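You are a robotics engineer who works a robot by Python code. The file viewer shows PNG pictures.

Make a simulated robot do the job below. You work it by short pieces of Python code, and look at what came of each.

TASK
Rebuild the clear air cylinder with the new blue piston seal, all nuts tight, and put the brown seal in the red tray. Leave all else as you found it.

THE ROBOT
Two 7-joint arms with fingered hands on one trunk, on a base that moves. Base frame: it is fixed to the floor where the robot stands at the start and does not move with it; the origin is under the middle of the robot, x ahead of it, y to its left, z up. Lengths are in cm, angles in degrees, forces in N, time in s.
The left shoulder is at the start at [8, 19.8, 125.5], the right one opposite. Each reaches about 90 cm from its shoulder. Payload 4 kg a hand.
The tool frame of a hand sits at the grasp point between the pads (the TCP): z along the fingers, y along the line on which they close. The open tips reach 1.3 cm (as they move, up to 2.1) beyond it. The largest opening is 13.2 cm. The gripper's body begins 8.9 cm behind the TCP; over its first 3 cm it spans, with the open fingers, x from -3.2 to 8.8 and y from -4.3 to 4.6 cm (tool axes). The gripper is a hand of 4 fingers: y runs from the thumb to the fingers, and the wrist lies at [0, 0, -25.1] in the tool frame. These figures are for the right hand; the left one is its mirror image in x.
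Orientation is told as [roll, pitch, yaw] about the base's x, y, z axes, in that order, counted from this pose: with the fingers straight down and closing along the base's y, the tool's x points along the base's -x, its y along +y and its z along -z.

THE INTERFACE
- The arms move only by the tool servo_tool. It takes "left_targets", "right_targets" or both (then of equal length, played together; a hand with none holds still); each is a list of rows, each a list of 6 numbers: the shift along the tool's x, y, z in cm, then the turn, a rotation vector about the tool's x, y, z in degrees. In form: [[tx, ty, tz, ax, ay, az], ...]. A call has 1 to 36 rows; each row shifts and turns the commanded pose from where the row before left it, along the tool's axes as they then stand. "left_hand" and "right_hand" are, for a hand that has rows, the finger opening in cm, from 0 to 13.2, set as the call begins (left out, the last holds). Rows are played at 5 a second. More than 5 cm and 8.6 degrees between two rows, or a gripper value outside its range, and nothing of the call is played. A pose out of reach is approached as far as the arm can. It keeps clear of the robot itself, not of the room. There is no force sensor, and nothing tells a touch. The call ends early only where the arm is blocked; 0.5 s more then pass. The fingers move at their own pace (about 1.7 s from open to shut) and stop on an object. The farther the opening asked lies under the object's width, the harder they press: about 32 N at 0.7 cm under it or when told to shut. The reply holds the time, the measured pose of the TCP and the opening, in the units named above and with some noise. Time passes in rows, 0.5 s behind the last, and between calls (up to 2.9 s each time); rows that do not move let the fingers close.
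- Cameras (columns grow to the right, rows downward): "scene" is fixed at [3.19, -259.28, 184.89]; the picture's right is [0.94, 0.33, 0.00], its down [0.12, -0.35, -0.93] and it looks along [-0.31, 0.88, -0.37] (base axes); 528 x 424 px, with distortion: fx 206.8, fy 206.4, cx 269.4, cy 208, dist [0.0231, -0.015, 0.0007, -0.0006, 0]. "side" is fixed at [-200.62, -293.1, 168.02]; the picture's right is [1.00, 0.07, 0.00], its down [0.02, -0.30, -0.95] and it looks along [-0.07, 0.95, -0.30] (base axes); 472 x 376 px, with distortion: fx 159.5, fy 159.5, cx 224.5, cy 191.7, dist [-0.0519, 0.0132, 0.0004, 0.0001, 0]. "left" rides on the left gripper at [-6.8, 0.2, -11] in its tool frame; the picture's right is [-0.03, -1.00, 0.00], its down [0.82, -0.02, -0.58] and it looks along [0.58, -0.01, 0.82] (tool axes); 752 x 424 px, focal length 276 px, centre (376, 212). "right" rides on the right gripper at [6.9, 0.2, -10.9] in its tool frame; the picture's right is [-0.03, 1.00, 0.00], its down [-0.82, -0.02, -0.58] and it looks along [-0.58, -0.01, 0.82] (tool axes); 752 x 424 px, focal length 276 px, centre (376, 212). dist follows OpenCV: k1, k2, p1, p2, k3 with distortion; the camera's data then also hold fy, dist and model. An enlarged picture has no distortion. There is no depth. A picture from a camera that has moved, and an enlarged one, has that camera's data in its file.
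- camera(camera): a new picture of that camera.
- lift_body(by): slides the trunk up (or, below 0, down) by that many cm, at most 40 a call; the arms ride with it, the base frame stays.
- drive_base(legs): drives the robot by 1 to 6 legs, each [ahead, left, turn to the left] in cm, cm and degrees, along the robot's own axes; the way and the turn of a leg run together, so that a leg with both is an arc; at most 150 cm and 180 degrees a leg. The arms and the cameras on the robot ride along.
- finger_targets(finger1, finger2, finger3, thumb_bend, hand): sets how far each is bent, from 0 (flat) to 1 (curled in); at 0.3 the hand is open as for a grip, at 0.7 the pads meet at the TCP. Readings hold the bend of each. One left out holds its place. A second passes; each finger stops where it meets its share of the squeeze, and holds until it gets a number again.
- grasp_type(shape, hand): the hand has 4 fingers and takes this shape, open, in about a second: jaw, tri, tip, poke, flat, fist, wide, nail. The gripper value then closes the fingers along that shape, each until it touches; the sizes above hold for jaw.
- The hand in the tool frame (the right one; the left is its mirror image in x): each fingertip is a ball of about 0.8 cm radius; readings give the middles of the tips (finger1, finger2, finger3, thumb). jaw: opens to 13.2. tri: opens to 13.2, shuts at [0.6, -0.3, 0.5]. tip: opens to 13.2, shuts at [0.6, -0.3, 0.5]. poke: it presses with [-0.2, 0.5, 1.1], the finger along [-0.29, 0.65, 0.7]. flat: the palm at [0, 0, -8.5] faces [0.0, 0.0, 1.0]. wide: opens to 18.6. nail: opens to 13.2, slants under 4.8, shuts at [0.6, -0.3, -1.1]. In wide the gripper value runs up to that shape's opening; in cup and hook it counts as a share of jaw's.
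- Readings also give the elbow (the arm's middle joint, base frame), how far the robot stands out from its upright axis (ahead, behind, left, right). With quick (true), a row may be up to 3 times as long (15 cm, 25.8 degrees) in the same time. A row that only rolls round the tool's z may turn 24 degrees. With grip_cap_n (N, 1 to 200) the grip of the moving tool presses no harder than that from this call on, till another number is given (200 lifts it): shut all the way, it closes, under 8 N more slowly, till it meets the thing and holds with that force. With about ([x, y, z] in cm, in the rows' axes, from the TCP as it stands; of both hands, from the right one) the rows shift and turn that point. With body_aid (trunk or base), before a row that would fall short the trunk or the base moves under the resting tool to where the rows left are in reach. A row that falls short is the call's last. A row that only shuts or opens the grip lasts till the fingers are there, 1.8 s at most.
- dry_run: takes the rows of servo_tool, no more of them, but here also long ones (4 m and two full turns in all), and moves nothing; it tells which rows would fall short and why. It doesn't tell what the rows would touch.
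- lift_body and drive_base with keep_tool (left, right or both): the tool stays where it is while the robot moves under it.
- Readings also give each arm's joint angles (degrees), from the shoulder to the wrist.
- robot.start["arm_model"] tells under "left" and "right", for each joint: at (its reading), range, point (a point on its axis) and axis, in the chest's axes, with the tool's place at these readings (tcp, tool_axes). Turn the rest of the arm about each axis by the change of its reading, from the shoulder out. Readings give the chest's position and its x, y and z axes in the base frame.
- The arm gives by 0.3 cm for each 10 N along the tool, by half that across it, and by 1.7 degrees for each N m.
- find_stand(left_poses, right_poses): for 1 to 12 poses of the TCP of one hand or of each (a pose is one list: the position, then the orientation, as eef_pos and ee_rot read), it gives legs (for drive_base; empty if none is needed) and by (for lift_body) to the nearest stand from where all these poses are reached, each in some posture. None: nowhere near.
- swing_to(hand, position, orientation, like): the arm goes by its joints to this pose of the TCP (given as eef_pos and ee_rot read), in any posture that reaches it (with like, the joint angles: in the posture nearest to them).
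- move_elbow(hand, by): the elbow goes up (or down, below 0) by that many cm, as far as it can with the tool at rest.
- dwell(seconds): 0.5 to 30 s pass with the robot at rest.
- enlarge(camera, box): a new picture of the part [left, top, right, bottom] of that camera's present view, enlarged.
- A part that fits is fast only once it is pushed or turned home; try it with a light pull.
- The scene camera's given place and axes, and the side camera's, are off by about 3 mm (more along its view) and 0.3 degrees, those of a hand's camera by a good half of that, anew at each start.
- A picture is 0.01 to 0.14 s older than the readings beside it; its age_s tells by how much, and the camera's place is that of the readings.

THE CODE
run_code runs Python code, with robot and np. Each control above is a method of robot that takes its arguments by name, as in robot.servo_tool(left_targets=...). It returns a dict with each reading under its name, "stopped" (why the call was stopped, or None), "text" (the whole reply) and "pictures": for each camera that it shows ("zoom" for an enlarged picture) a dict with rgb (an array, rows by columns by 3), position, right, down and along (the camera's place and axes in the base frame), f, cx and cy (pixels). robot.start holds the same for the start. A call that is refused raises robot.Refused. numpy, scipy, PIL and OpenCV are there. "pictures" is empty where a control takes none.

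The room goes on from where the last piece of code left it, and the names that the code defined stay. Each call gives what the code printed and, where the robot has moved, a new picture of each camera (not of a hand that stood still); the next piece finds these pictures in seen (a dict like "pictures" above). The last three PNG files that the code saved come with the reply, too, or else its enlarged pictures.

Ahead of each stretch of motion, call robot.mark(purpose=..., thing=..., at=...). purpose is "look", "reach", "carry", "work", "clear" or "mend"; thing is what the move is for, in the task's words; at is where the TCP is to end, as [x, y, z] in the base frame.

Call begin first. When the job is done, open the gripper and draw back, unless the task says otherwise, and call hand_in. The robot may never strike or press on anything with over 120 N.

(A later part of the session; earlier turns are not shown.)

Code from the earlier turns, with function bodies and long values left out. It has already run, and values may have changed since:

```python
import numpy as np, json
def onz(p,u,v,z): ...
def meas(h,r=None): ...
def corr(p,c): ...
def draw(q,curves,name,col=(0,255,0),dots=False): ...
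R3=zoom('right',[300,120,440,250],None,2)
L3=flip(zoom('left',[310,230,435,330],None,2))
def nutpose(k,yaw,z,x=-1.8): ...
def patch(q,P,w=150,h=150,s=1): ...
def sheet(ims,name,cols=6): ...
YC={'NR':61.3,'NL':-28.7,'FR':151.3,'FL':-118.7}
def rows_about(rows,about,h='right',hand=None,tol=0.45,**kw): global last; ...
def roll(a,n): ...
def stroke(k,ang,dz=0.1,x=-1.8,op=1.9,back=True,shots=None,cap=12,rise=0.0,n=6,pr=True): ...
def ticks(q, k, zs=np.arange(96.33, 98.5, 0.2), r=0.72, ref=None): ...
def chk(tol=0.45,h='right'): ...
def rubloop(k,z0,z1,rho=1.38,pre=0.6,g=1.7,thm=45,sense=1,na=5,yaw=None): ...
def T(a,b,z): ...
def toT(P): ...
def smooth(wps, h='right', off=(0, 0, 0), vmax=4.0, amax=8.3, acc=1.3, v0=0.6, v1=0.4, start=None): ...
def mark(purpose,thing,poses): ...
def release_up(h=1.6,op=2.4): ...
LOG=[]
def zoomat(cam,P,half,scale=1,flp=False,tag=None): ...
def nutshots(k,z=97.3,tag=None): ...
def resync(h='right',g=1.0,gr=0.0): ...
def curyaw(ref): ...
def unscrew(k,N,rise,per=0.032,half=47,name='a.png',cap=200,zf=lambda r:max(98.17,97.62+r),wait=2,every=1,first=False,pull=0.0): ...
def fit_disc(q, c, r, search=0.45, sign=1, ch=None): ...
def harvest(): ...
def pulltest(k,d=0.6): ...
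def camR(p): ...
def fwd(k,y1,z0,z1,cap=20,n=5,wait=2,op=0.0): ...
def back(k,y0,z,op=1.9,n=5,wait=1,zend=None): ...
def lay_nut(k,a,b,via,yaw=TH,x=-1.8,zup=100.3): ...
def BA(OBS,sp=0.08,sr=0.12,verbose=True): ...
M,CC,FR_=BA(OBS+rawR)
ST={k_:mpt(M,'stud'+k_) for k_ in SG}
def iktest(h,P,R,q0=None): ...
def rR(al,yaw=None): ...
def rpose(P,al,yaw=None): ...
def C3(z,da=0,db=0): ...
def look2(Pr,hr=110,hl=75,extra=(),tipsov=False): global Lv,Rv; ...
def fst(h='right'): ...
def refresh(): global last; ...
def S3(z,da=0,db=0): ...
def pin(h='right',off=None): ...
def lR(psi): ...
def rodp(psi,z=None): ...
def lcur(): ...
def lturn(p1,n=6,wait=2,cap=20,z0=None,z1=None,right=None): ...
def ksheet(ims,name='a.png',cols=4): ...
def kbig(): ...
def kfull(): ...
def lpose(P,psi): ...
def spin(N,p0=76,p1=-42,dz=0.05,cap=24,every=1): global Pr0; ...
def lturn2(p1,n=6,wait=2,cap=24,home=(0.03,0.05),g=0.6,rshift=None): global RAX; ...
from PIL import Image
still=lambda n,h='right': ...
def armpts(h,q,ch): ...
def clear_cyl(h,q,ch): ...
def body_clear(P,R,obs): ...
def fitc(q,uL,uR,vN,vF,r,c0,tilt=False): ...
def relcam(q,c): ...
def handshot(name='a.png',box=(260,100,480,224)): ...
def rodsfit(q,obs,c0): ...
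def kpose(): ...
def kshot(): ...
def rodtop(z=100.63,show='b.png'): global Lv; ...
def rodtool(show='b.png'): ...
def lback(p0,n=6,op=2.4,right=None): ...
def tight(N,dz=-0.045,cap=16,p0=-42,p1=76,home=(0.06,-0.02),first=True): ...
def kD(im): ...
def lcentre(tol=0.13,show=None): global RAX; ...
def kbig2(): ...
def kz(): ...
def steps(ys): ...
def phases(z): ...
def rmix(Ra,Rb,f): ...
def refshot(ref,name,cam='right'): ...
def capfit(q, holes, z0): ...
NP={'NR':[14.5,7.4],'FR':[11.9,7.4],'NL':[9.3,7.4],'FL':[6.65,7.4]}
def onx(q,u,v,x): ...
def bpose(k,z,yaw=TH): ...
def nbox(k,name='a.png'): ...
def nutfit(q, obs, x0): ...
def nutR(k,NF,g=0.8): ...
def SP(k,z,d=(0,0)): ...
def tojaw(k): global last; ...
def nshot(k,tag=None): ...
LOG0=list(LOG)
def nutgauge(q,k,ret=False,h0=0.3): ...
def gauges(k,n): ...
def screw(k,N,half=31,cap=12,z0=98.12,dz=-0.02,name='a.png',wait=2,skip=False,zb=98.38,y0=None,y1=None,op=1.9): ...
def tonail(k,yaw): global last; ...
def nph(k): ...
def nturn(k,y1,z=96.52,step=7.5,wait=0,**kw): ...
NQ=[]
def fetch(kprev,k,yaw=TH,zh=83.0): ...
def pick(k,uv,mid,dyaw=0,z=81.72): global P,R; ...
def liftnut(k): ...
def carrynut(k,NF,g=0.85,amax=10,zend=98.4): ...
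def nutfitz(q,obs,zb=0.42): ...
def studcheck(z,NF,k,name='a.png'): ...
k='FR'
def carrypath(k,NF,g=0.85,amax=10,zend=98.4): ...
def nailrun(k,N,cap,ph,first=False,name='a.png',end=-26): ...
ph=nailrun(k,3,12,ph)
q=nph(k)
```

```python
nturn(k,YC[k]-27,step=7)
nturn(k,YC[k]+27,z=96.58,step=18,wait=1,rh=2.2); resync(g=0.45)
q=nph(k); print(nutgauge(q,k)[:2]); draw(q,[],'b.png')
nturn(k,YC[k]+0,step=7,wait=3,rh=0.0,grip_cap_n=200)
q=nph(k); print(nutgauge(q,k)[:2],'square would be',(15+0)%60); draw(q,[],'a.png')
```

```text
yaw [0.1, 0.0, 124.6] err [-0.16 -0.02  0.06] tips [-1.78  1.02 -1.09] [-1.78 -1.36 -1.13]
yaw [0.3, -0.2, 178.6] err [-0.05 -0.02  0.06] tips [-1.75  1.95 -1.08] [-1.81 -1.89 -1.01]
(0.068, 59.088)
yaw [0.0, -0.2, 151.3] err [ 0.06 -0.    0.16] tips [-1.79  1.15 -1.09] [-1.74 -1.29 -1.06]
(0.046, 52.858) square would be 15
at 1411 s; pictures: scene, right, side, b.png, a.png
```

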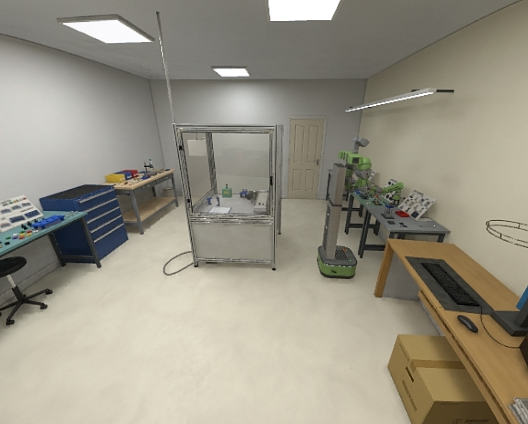

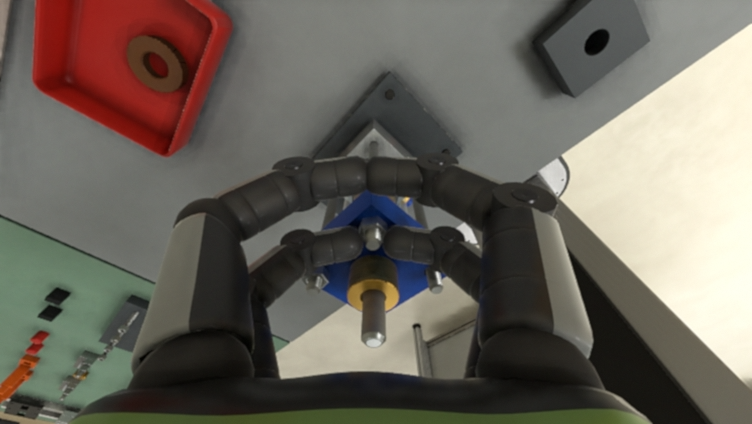

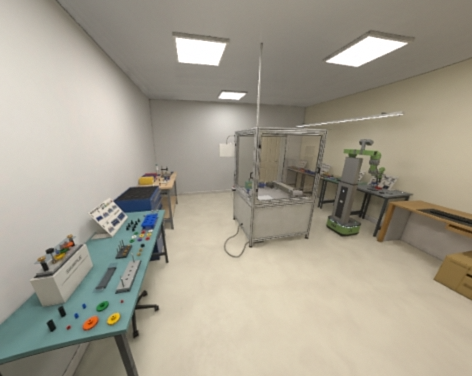

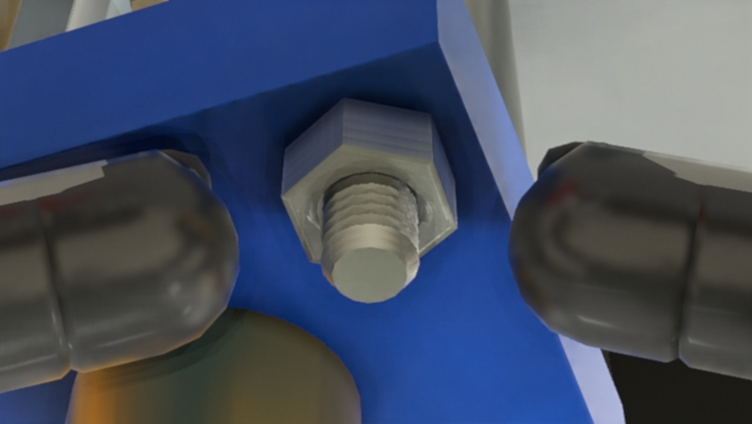

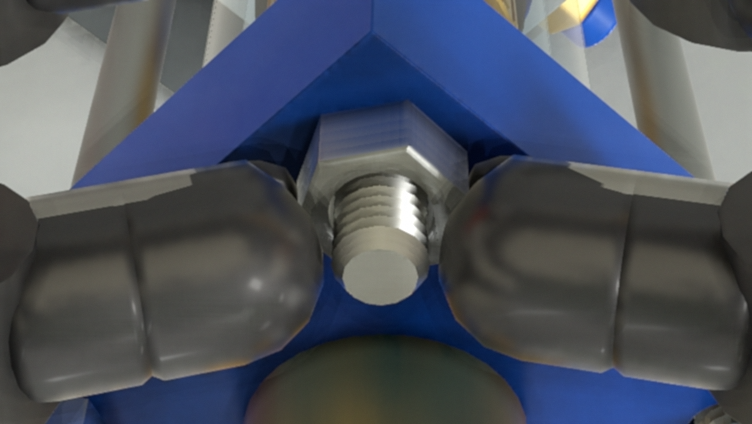

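```python
nturn(k,YC[k]+28,z=96.56,step=15,wait=1,rh=2.1); resync(g=0.45)
q=nph(k); print(nutgauge(q,k)[:2]); draw(q,[],'b.png')
nturn(k,YC[k]+12,step=4,wait=4,rh=0.0,grip_cap_n=200)
q=nph(k); print(nutgauge(q,k)[:2],'square would be',(15+12)%60); draw(q,[],'a.png')
```

```text
yaw [0.2, 0.1, 179.3] err [ 0.08  0.18 -0.02] tips [-1.84  1.9  -1.14] [-1.78 -1.77 -1.11]
(0.071, 56.173)
yaw [0.1, -0.2, 163.3] err [-0.05  0.18  0.12] tips [-1.81  1.23 -1.1 ] [-1.71 -1.31 -0.98]
(0.063, 55.814) square would be 27
at 1416 s; pictures: scene, right, side, b.png, a.png
```

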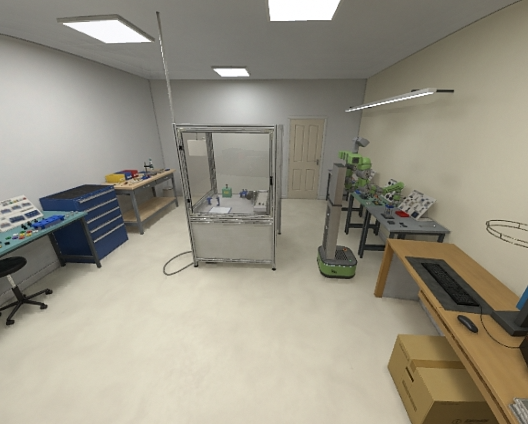

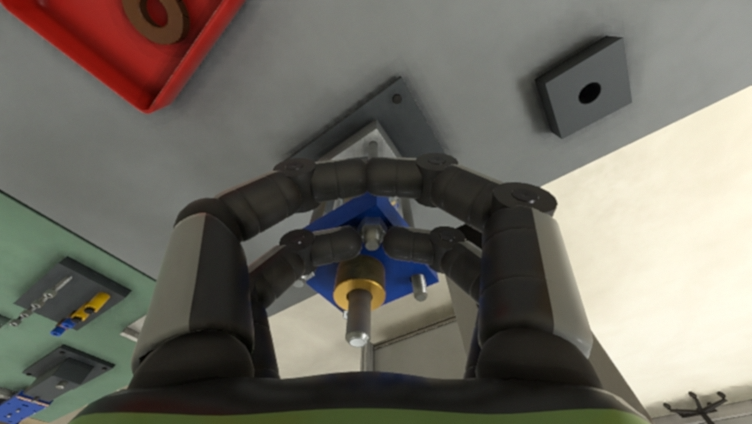

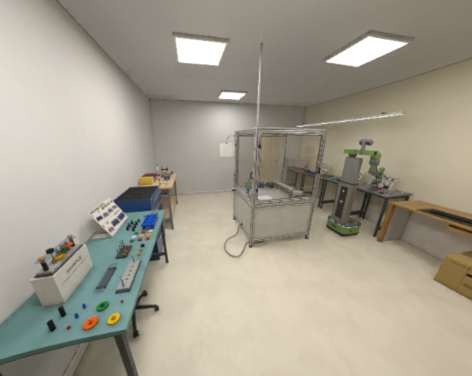

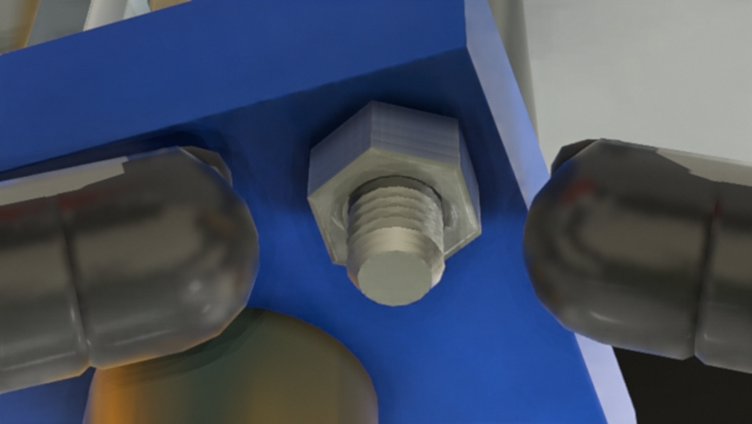

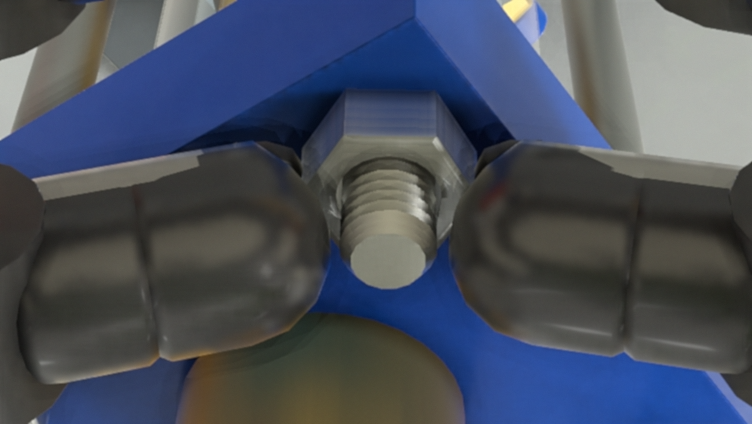

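```python
import os,time
found=[]
def scan(n,o,d=0):
    if isinstance(o,dict):
        if 'rgb' in o and 'position' in o: found.append((n,o)); return
        if d<3:
            for kk,v in o.items(): scan(f'{n}[{kk!r}]',v,d+1)
    elif isinstance(o,(list,tuple)) and d<3:
        for i,v in enumerate(o[:200]): scan(f'{n}[{i}]',v,d+1)
for n,o in list(globals().items()):
    if n in('found','LOG','NQ','seen','last') or n.startswith('_'): continue
    scan(n,o)
print(len(found))
for n,o in found: print(n,o['rgb'].shape[:2],round(o['f']),np.round(o['position'],0).tolist(),end=' | ')
print(); print(sorted([(round(time.time()-os.path.getmtime(f)),f) for f in os.listdir('.')],reverse=True)[:80])
```

```text
131
S0 (1105, 1373) 3187 [3.0, -259.0, 185.0] | D0 (1053, 1322) 2752 [-201.0, -293.0, 168.0] | z (848, 1504) 3295 [73.0, 2.0, 108.0] | L0 (424, 752) 276 [56.0, 18.0, 103.0] | q (424, 752) 1647 [74.0, 3.0, 107.0] | V1 (424, 752) 398 [42.0, -20.0, 116.0] | L1 (848, 1504) 1463 [60.0, 25.0, 113.0] | R1b (848, 1504) 1377 [58.0, -15.0, 116.0] | rr['pictures']['right'] (424, 752) 276 [58.0, -15.0, 116.0] | a (848, 1504) 2128 [35.0, 38.0, 103.0] | b (848, 1504) 3295 [35.0, 39.0, 103.0] | R2 (848, 1504) 1377 [53.0, 0.0, 117.0] | R2p (848, 1504) 1384 [53.0, 0.0, 117.0] | L2 (848, 1504) 1170 [42.0, 34.0, 102.0] | La (848, 1504) 3295 [35.0, 39.0, 103.0] | Lb (848, 1504) 3251 [42.0, 34.0, 102.0] | Lc (848, 1504) 1115 [42.0, 34.0, 102.0] | p (424, 752) 276 [35.0, 38.0, 103.0] | qa (848, 1504) 3321 [42.0, 34.0, 102.0] | qb (848, 1504) 3251 [42.0, 34.0, 102.0] | l[2] (424, 752) 1647 [51.0, 9.0, 109.0] | R3 (848, 1504) 1801 [55.0, 3.0, 114.0] | L3 (848, 1504) 2341 [42.0, 34.0, 102.0] | Sx (850, 1056) 4631 [3.0, -259.0, 185.0] | R4 (848, 1504) 1300 [52.0, 2.0, 113.0] | L4 (848, 1504) 2341 [42.0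, 34.0, 102.0] | Rv (848, 1504) 2595 [60.0, -21.0, 94.0] | Lv (848, 1504) 3295 [35.0, 39.0, 103.0] | sh[0][0] (300, 300) 2471 [58.0, -2.0, 109.0] | sh[0][1] (300, 300) 3295 [42.0, 34.0, 102.0] | sh[1][0] (300, 300) 2471 [57.0, -3.0, 109.0] | sh[1][1] (300, 300) 3295 [42.0, 34.0, 102.0] | sh[2][0] (300, 300) 2471 [56.0, -4.0, 109.0] | sh[2][1] (300, 300) 3295 [42.0, 34.0, 102.0] | sh[3][0] (300, 300) 2471 [56.0, -3.0, 109.0] | sh[3][1] (300, 300) 3295 [42.0, 34.0, 102.0] | sh[4][0] (300, 300) 2471 [57.0, -2.0, 109.0] | sh[4][1] (300, 300) 3295 [42.0, 34.0, 102.0] | CAPREF (848, 1504) 1115 [64.0, 1.0, 107.0] | Lv2 (848, 1504) 2768 [35.0, 39.0, 103.0] | CAPV (848, 1504) 807 [64.0, -11.0, 98.0] | TUBEREF (848, 1504) 1115 [59.0, 2.0, 105.0] | TUBEV (848, 1504) 709 [70.0, -8.0, 105.0] | Rv2 (848, 1504) 944 [52.0, 5.0, 99.0] | STL[0] (848, 1504) 3295 [35.0, 39.0, 103.0] | PISREF (848, 1504) 1597 [52.0, 5.0, 107.0] | Sc (1275, 1584) 8798 [3.0, -259.0, 185.0] | Rr (848, 1504) 3295 [53.0, -11.0, 107.0] | YREF[1] (848, 1504) 1730 [52.0, 5.0, 99.0] | YLAY[1] (848, 1504) 1730 [54.0, 19.0, 90.0] | YLAY2 (848, 1504) 1730 [54.0, 19.0, 90.0] | K0 (848, 1504) 1730 [50.0, 5.0, 93.0] | ims[0] (264, 264) 1812 [59.0, 10.0, 109.0] | ims[1] (264, 264) 1812 [59.0, 10.0, 109.0] | ims[2] (264, 264) 1812 [59.0, 10.0, 109.0] | ims[3] (264, 264) 1812 [59.0, 10.0, 109.0] | ims[4] (264, 264) 1812 [59.0, 10.0, 109.0] | ims[5] (264, 264) 1812 [59.0, 10.0, 109.0] | ims[6] (264, 264) 1812 [59.0, 10.0, 109.0] | ims[7] (264, 264) 1812 [59.0, 10.0, 109.0] | ims[8] (264, 264) 1812 [59.0, 10.0, 109.0] | ims[9] (264, 264) 1812 [65.0, 6.0, 109.0] | ims[10] (264, 264) 1812 [65.0, 6.0, 109.0] | ims[11] (264, 264) 1812 [65.0, 6.0, 109.0] | K1 (848, 1504) 1730 [50.0, 4.0, 93.0] | K1b (848, 1504) 3295 [50.0, 4.0, 93.0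] | Pl (848, 1504) 1561 [51.0, 4.0, 93.0] | K2 (848, 1504) 1730 [50.0, 5.0, 93.0] | im (264, 264) 1812 [65.0, 6.0, 109.0] | c (424, 752) 461 [53.0, 16.0, 108.0] | KREF[1] (848, 1504) 1730 [50.0, 5.0, 94.0] | KLAY[1] (848, 1504) 1887 [52.0, 19.0, 87.0] | BREF[1] (848, 1504) 1887 [50.0, 5.0, 92.0] | BTOP[1] (848, 1504) 1887 [51.0, 5.0, 105.0] | BLAY[1] (848, 1504) 1887 [52.0, 19.0, 88.0] | SREF[1] (848, 1504) 1887 [50.0, 5.0, 91.0] | TRv (848, 1504) 1384 [51.0, 5.0, 106.0] | TLv (848, 1504) 1597 [35.0, 39.0, 103.0] | H1 (848, 1504) 1221 [87.0, -4.0, 100.0] | H2 (848, 1504) 1597 [87.0, -4.0, 89.0] | H3 (848, 1504) 1597 [94.0, 1.0, 86.0] | H4 (848, 1504) 1592 [94.0, 1.0, 86.0] | H5 (848, 1504) 1887 [90.0, -2.0, 86.0] | H6 (848, 1504) 1887 [90.0, -2.0, 88.0] | H7 (848, 1504) 1887 [90.0, -1.0, 86.0] | H8 (848, 1504) 1887 [90.0, -1.0, 86.0] | H9 (848, 1504) 1887 [90.0, -2.0, 88.0] | H10 (848, 1504) 1887 [83.0, -4.0, 92.0] | H11 (848, 1504) 1887 [83.0, -4.0, 103.0] | H12 (848, 1504) 1887 [51.0, 5.0, 106.0] | H13 (848, 1504) 1887 [51.0, 5.0, 94.0] | H14 (848, 1504) 1887 [51.0, 5.0, 91.0] | H15 (848, 1504) 1887 [51.0, 5.0, 91.0] | H16 (848, 1504) 1887 [52.0, 19.0, 88.0] | H17 (848, 1504) 1887 [52.0, 19.0, 88.0] | H18 (848, 1504) 1887 [51.0, 5.0, 105.0] | H19 (848, 1504) 1887 [51.0, 5.0, 92.0] | H20 (848, 1504) 1887 [50.0, 5.0, 92.0] | H21 (848, 1504) 1887 [53.0, 19.0, 86.0] | H22 (848, 1504) 1887 [53.0, 19.0, 87.0] | H23 (848, 1504) 1887 [53.0, 19.0, 88.0] | H24 (848, 1504) 1887 [50.0, 4.0, 105.0] | H25 (848, 1504) 1887 [51.0, 4.0, 95.0] | H26 (848, 1504) 1887 [51.0, 5.0, 93.0] | H27 (848, 1504) 1887 [51.0, 5.0, 93.0] | H28 (848, 1504) 1887 [51.0, 5.0, 93.0] | H29 (848, 1504) 1887 [50.0, 4.0, 93.0] | H30 (848, 1504) 1887 [51.0, 5.0, 93.0] | H31 (848, 1504) 1887 [51.0, 5.0, 93.0] |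 H32 (848, 1504) 1887 [51.0, 5.0, 93.0] | LOG0[0][2] (424, 752) 1647 [59.0, 10.0, 109.0] | LOG0[1][2] (424, 752) 1647 [59.0, 10.0, 109.0] | LOG0[2][2] (424, 752) 1647 [59.0, 10.0, 109.0] | LOG0[3][2] (424, 752) 1647 [59.0, 10.0, 109.0] | LOG0[4][2] (424, 752) 1647 [59.0, 10.0, 109.0] | LOG0[5][2] (424, 752) 1647 [59.0, 10.0, 109.0] | LOG0[6][2] (424, 752) 1647 [59.0, 10.0, 109.0] | LOG0[7][2] (424, 752) 1647 [59.0, 10.0, 109.0] | LOG0[8][2] (424, 752) 1647 [59.0, 10.0, 109.0] | LOG0[9][2] (424, 752) 1647 [59.0, 10.0, 109.0] | LOG0[10][2] (424, 752) 1647 [59.0, 10.0, 109.0] | LOG0[11][2] (424, 752) 1647 [59.0, 10.0, 109.0] | LOG0[12][2] (424, 752) 1647 [59.0, 10.0, 109.0] | LOG0[13][2] (424, 752) 1647 [59.0, 10.0, 109.0] | LOG0[14][2] (424, 752) 1647 [59.0, 10.0, 109.0] | LOG0[15][2] (424, 752) 1647 [59.0, 10.0, 109.0] | LOG0[16][2] (424, 752) 1647 [59.0, 10.0, 109.0] | LOG0[17][2] (424, 752) 1647 [59.0, 10.0, 109.0] | za (848, 1504) 3295 [63.0, 6.0, 107.0] | zb (848, 1504) 3295 [60.0, 7.0, 108.0] | z2 (848, 1504) 3295 [58.0, -21.0, 96.0] | 
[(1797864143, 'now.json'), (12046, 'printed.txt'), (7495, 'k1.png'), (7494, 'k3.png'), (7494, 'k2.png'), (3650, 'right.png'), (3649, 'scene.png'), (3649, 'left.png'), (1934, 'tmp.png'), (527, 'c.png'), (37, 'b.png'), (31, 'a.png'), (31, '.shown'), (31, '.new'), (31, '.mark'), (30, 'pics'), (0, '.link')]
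at 1416 s; pictures: none, as the robot has not moved
```

```python
Image.fromarray(R3['rgb']).save('a.png'); Image.fromarray(L3['rgb']).save('b.png')
Lv=zoomat('left',SP('FL',96.6)*0.5+SP('NR',96.6)*0.5,63,2,True); draw(Lv,[],'c.png')
```

```text
at 1416 s; pictures: a.png, b.png, c.png
```

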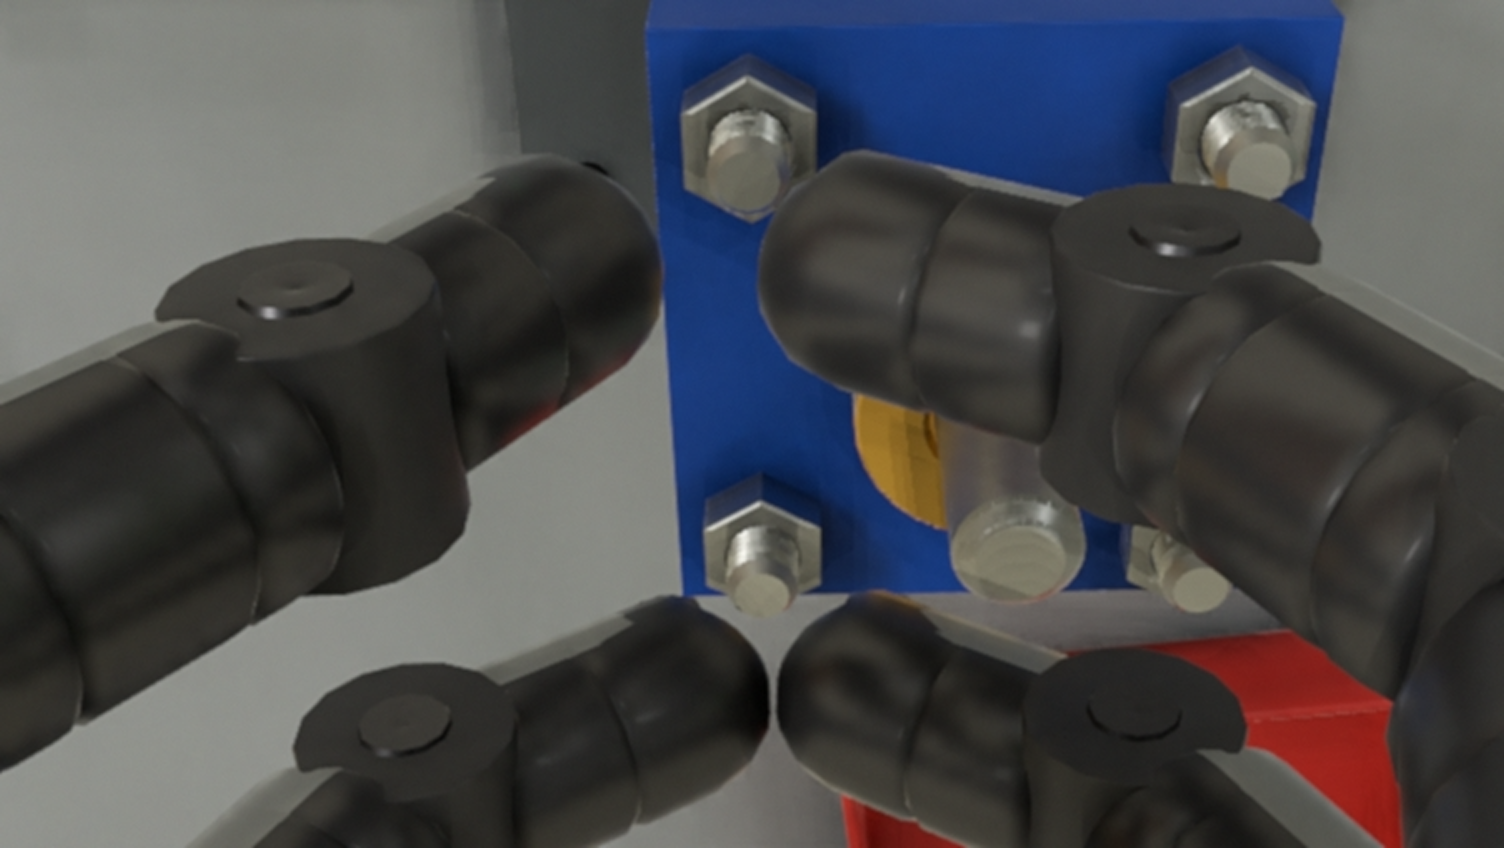

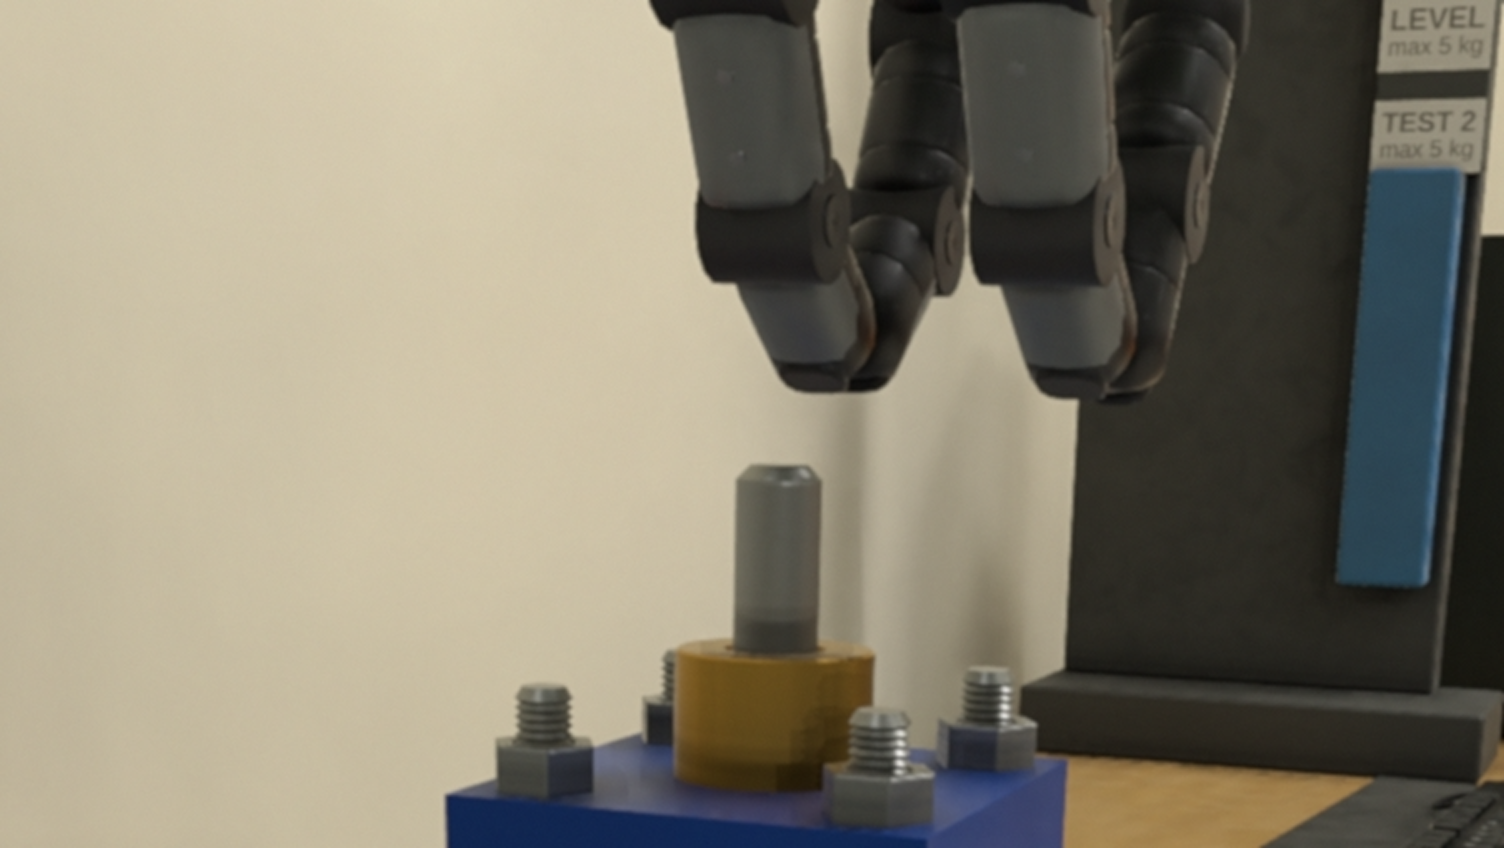

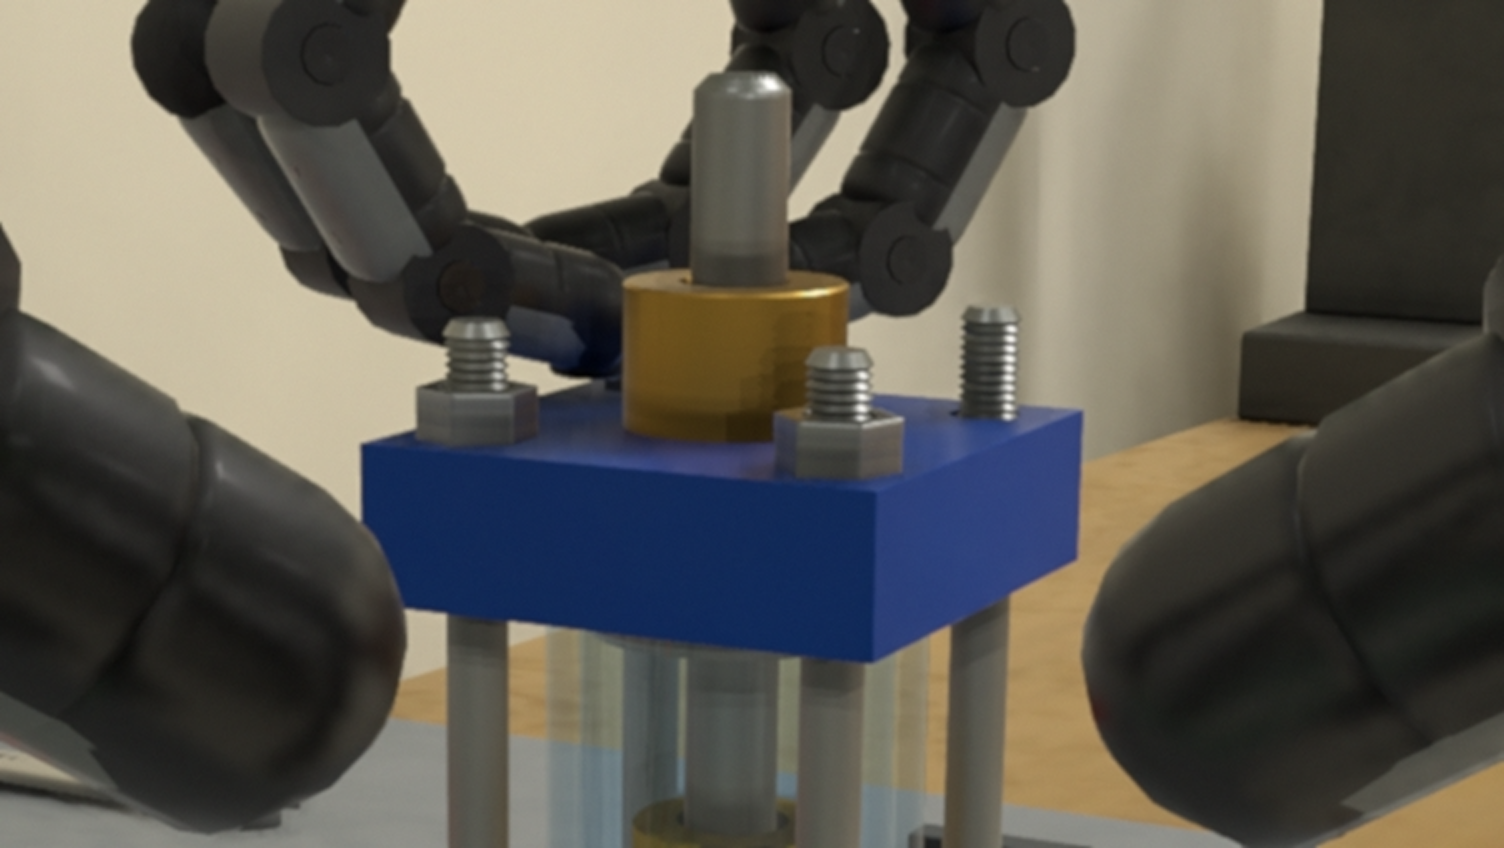

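```python
print(len(NQ))
for i,q in enumerate(NQ[:10]):
    kk='FL' if np.linalg.norm(q['position'][:2]-ST['FL'][:2])<7 and q['position'][0]>54 and i<8 else 'NL'
    d={s:np.linalg.norm(onz(q,376,212,97.1)[:2]-ST[s][:2]) for s in ST}; kk=min(d,key=d.get)
    print(i,kk,nutgauge(q,kk)[:3])
print([nutgauge(corr(l[2],CC['right']),'FL')[:2] for l in LOG0[:4]])
print([(l[1],l[3]['t'],l[3]['right_ee_rot'][2]) for l in LOG0])
print([nutgauge(corr(l[2],CC['right']),'FL')[:2] for l in LOG[:29]])
```

```text
22
0 FL (0.102, 31.338, -0.04)
1 FL (0.048, 29.753, 0.021)
2 NL (0.525, 15.058, 0.0)
3 NL (0.108, 55.937, 0.004)
4 NL (0.068, 14.886, 0.007)
5 NL (0.09, 14.508, 0.003)
6 NL (0.064, 17.175, 0.01)
7 FR (0.12, 1.379, 0.006)
8 FR (0.082, 8.758, 0.003)
9 FR (0.105, 7.31, 0.001)
[(0.062, 59.997), (0.093, 33.176), (0.115, 33.506), (0.142, 22.343)]
[('FL', 358.6, 16.5), ('FL', 362.8, 15.1), ('FL', 367.2, 15.3), ('FL', 371.2, 15.0), ('FL', 375.4, 15.0), ('FL', 379.5, 15.4), ('FL', 387.6, 14.3), ('FL', 395.4, 14.4), ('FL', 402.6, 14.3), ('FL', 410.4, 14.2), ('FL', 414.6, 14.3), ('FL', 418.6, 14.0), ('FL', 423.1, 14.2), ('FL', 427.1, 14.2), ('FL', 431.0, 14.1), ('FL', 435.2, 14.1), ('FL', 439.3, 15.2), ('FL', 443.3, 15.0)]
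[(0.535, 44.509), (0.484, 5.068), (0.459, 3.055), (0.484, 0.135), (0.423, 56.541), (0.432, 59.266), (0.374, 57.097), (0.387, 58.242), (0.352, 3.482), (0.327, 59.217), (0.29, 57.882), (0.281, 57.218), (0.271, 57.782), (0.264, 7.367), (0.229, 57.423), (0.203, 59.271), (0.19, 14.994), (0.161, 15.85), (0.159, 22.891), (0.147, 25.178), (0.114, 20.127), (0.099, 21.514), (0.078, 10.939), (0.055, 11.158), (0.076, 10.881), (0.041, 31.451), (0.05, 22.673), (0.048, 18.752), (0.051, 17.388)]
at 1416 s; pictures: none, as the robot has not moved
```

```python
NP['NR']=[14.42,7.42]
fetch('FR','NR',yaw=20.5); k='NR'
Rv=zoomat('right',T(*NP[k],82.6),80,2); draw(Rv,[],'a.png')
```

```text
[(16.6, 31.3, 96.5), (16.6, 31.3, 96.8), (16.6, 31.3, 98.0), (16.6, 31.2, 100.4), (16.4, 29.9, 102.6), (16.2, 28.3, 102.6), (15.8, 26.6, 102.5), (15.4, 24.7, 102.4), (15.0, 22.8, 102.2), (14.6, 20.9, 101.9), (14.2, 19.0, 101.6), (13.9, 17.2, 101.1), (13.5, 15.2, 99.9), (13.2, 13.2, 98.0), (12.9, 11.3, 95.7), (12.7, 9.6, 93.0), (12.6, 8.4, 90.3), (12.6, 7.4, 87.5), (12.6, 7.3, 85.3), (12.6, 7.3, 83.8), (12.6, 7.3, 83.0)]
open 2.06 bend [0.69, 0.69, 0.69, 0.53] tips [[1.83, 1.9, -1.12], [-1.8, 1.82, -0.99], [-1.86, -1.92, -1.07], [1.82, -1.9, -1.1]]
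right t 1422.2 pos [ 69.93 -18.47  83.  ] rot [0.1, 0.2, 20.2] open 2.06 err [-0.13 -0.04  0.  ] [ 0.02  0.22 -0.3 ] q [8.3, 13.7, 15.5, 63.3, 142.9, 113.1, 40.3]
at 1422 s; pictures: scene, right, side, a.png
```

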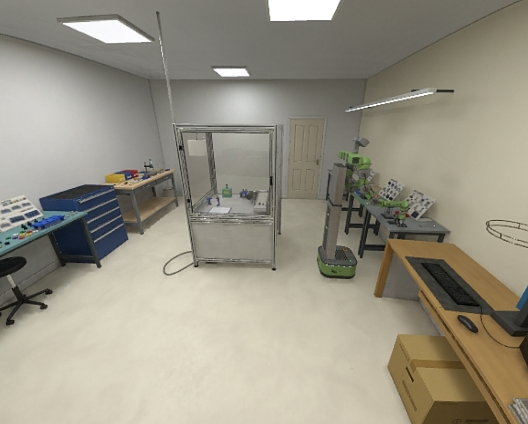

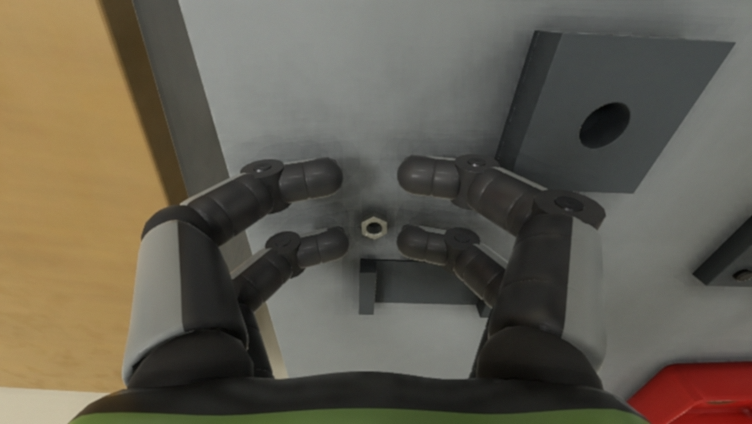

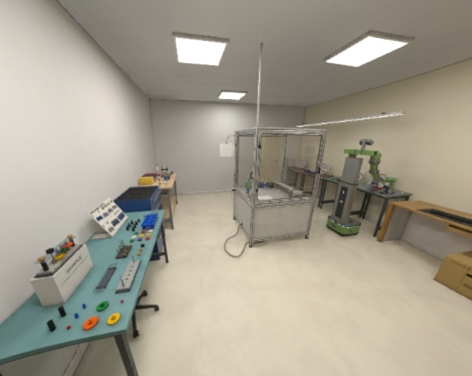

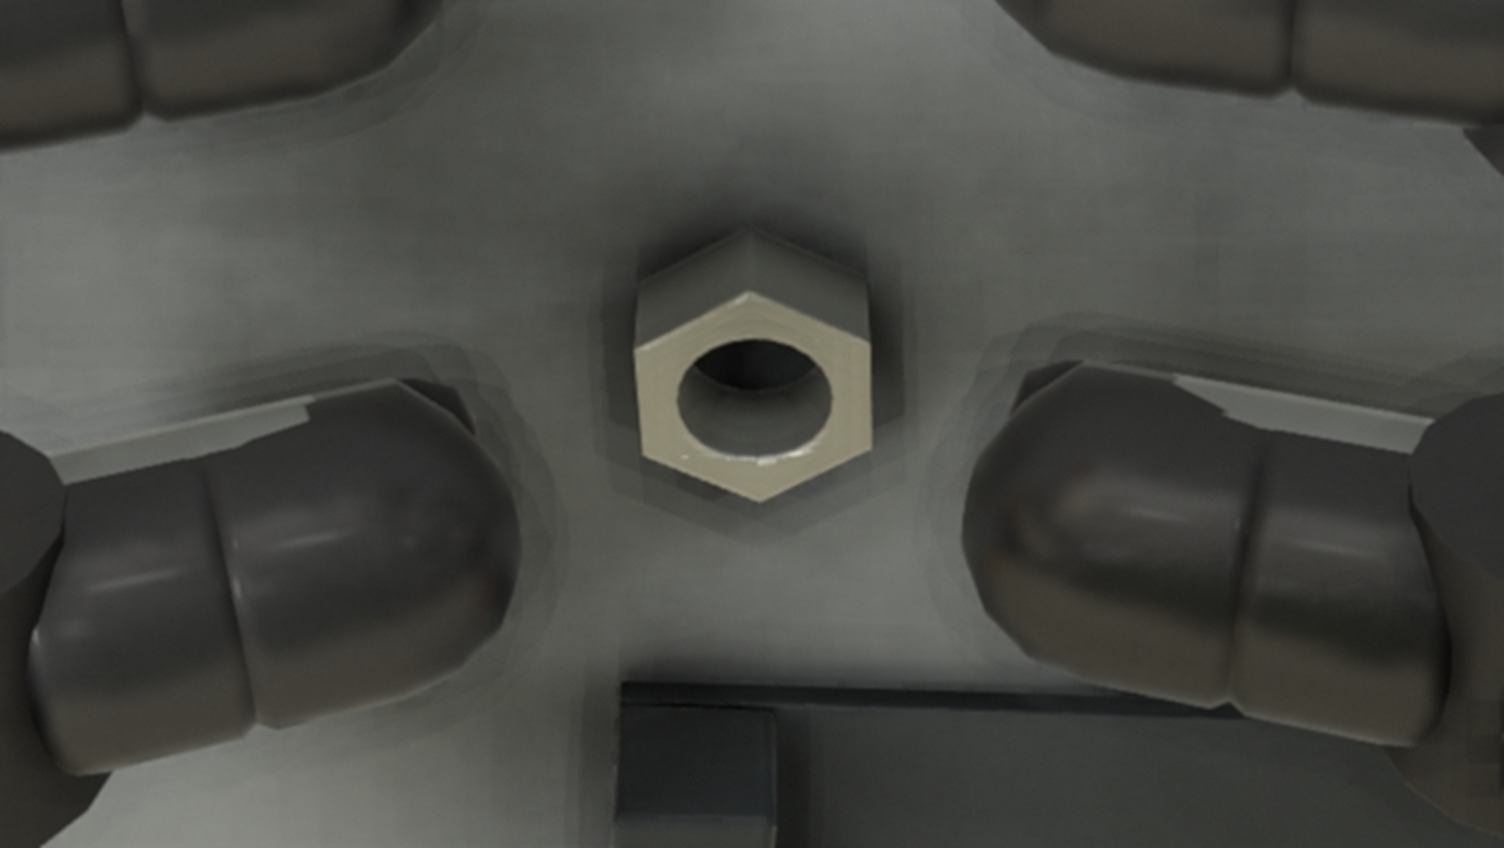

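```python
pick(k,(755,398),(741.5,537),0.0,z=81.63)
z=liftnut(k)
```

```text
nut [-1.99 -0.05  0.71] mid [-1.8  -0.11 -0.67]
open 2.07 bend [0.69, 0.69, 0.69, 0.53] tips [[1.83, 1.9, -1.12], [-1.77, 1.92, -1.15], [-1.86, -1.92, -1.07], [1.82, -1.9, -1.1]]
right t 1423.3 pos [ 70.22 -18.32  81.63] rot [0.1, 0.1, 20.2] open 2.07 err [ 0.   -0.01  0.  ] [ 0.06  0.13 -0.3 ] q [8.2, 15.2, 13.6, 61.4, 144.7, 109.7, 42.1]
open 1.03 bend [0.73, 0.72, 0.72, 0.58] tips [[1.84, 1.17, -1.09], [-1.81, 1.31, -1.07], [-1.88, -1.35, -1.06], [1.81, -1.18, -1.18]]
right t 1424.0 pos [ 70.26 -18.3   81.63] rot [0.1, -0.1, 20.3] open 1.03 err [0.04 0.01 0.  ] [ 0.13 -0.06 -0.2 ] q [8.2, 15.3, 13.5, 61.3, 144.7, 109.6, 42.2]
open 0.19 bend [0.76, 0.73, 0.73, 0.85] tips [[1.79, 0.48, -1.08], [-1.79, 1.24, -1.07], [-1.84, -1.17, -1.04], [1.82, -0.73, -1.11]]
right t 1425.3 pos [ 70.2  -18.18  84.59] rot [0.1, 0.0, 20.3] open 0.19 err [-0.02  0.13  0.06] [ 0.09  0.03 -0.2 ] q [8.1, 13.0, 17.5, 64.5, 140.9, 116.8, 38.5]
at 1425 s; pictures: scene, right, side, a.png
```

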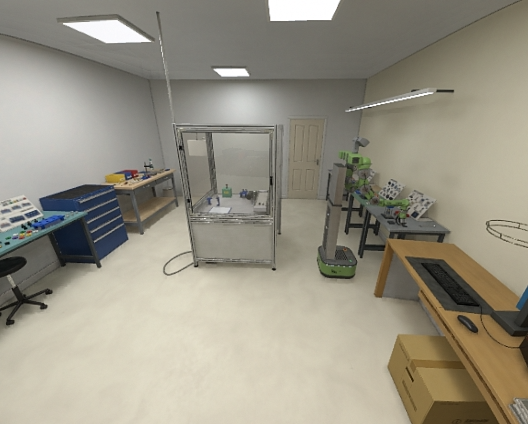

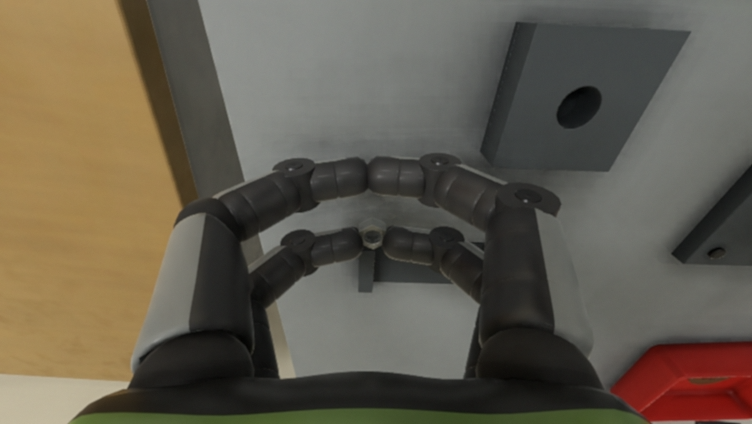

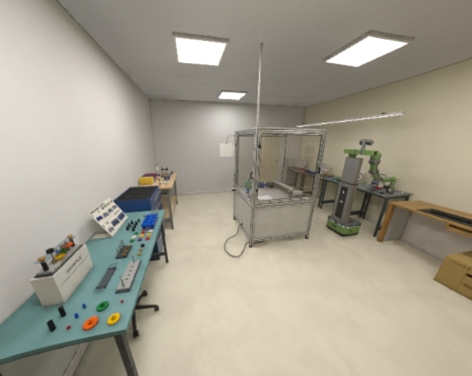

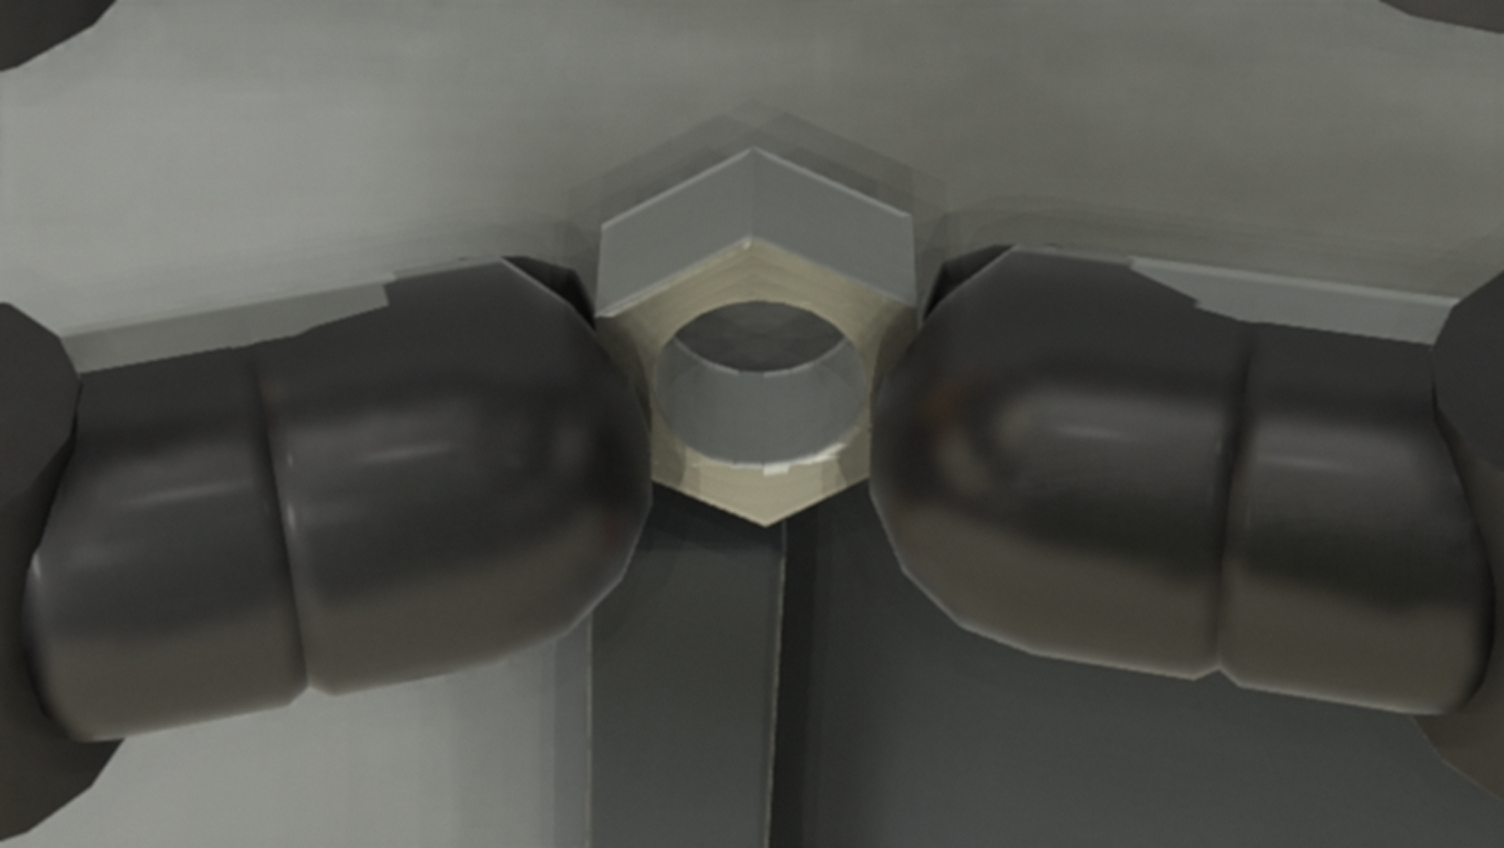

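```python
obs=[(0,'top',751,237),(3,'top',766,526),(5,'top',597,318),(1,'top',915,305),(0,'bot',754,148),(5,'bot',603,225),(1,'bot',909,215)]
NF=nutfit(z,obs,[-1.8,0,0.3]); P,R=meas('right'); print('camera in tool',R.T@(z['position']-P))
print(NF[:3]-R.T@(z['position']-P)+np.array([6.95,0.2,-10.9]))
```

```text
bottom centre [-1.61 -0.22  0.07] tilt [ 0.5 -1.9 -0.5] rms 1.5
camera in tool [  7.23   0.18 -10.9 ]
[-1.89 -0.19  0.07]
at 1425 s; pictures: none, as the robot has not moved
```

```python
NF=np.r_[-1.75,-0.12,0.18,0.4,-1.0,0]
z,Lv=carrynut(k,NF,zend=98.4)
```

```text
[(12.8, 7.5, 85.7), (12.8, 7.9, 88.0), (12.8, 8.8, 91.3), (12.6, 10.4, 94.4), (12.3, 12.4, 97.1), (11.8, 14.8, 99.5), (11.2, 17.6, 101.5), (10.4, 20.8, 102.6), (9.3, 24.0, 103.2), (8.9, 27.4, 103.3), (8.9, 30.2, 102.6), (9.0, 31.1, 100.8), (9.0, 31.1, 99.4), (9.0, 31.1, 98.6)]
open 0.0 bend [0.76, 0.75, 0.75, 0.85] tips [[1.79, 0.48, -1.08], [-1.8, 0.68, -1.37], [-1.79, -0.78, -1.23], [1.79, -0.66, -1.0]]
right t 1429.3 pos [59.83  3.47 98.5 ] rot [0.1, 0.9, 61.2] open 0.0 err [-0.04  0.07 -0.11] [-0.16 -0.19 -0.1 ] q [-22.5, 3.6, 46.5, 64.9, 112.9, 155.9, 0.4]
at 1429 s; pictures: scene, right, side, a.png, b.png
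```

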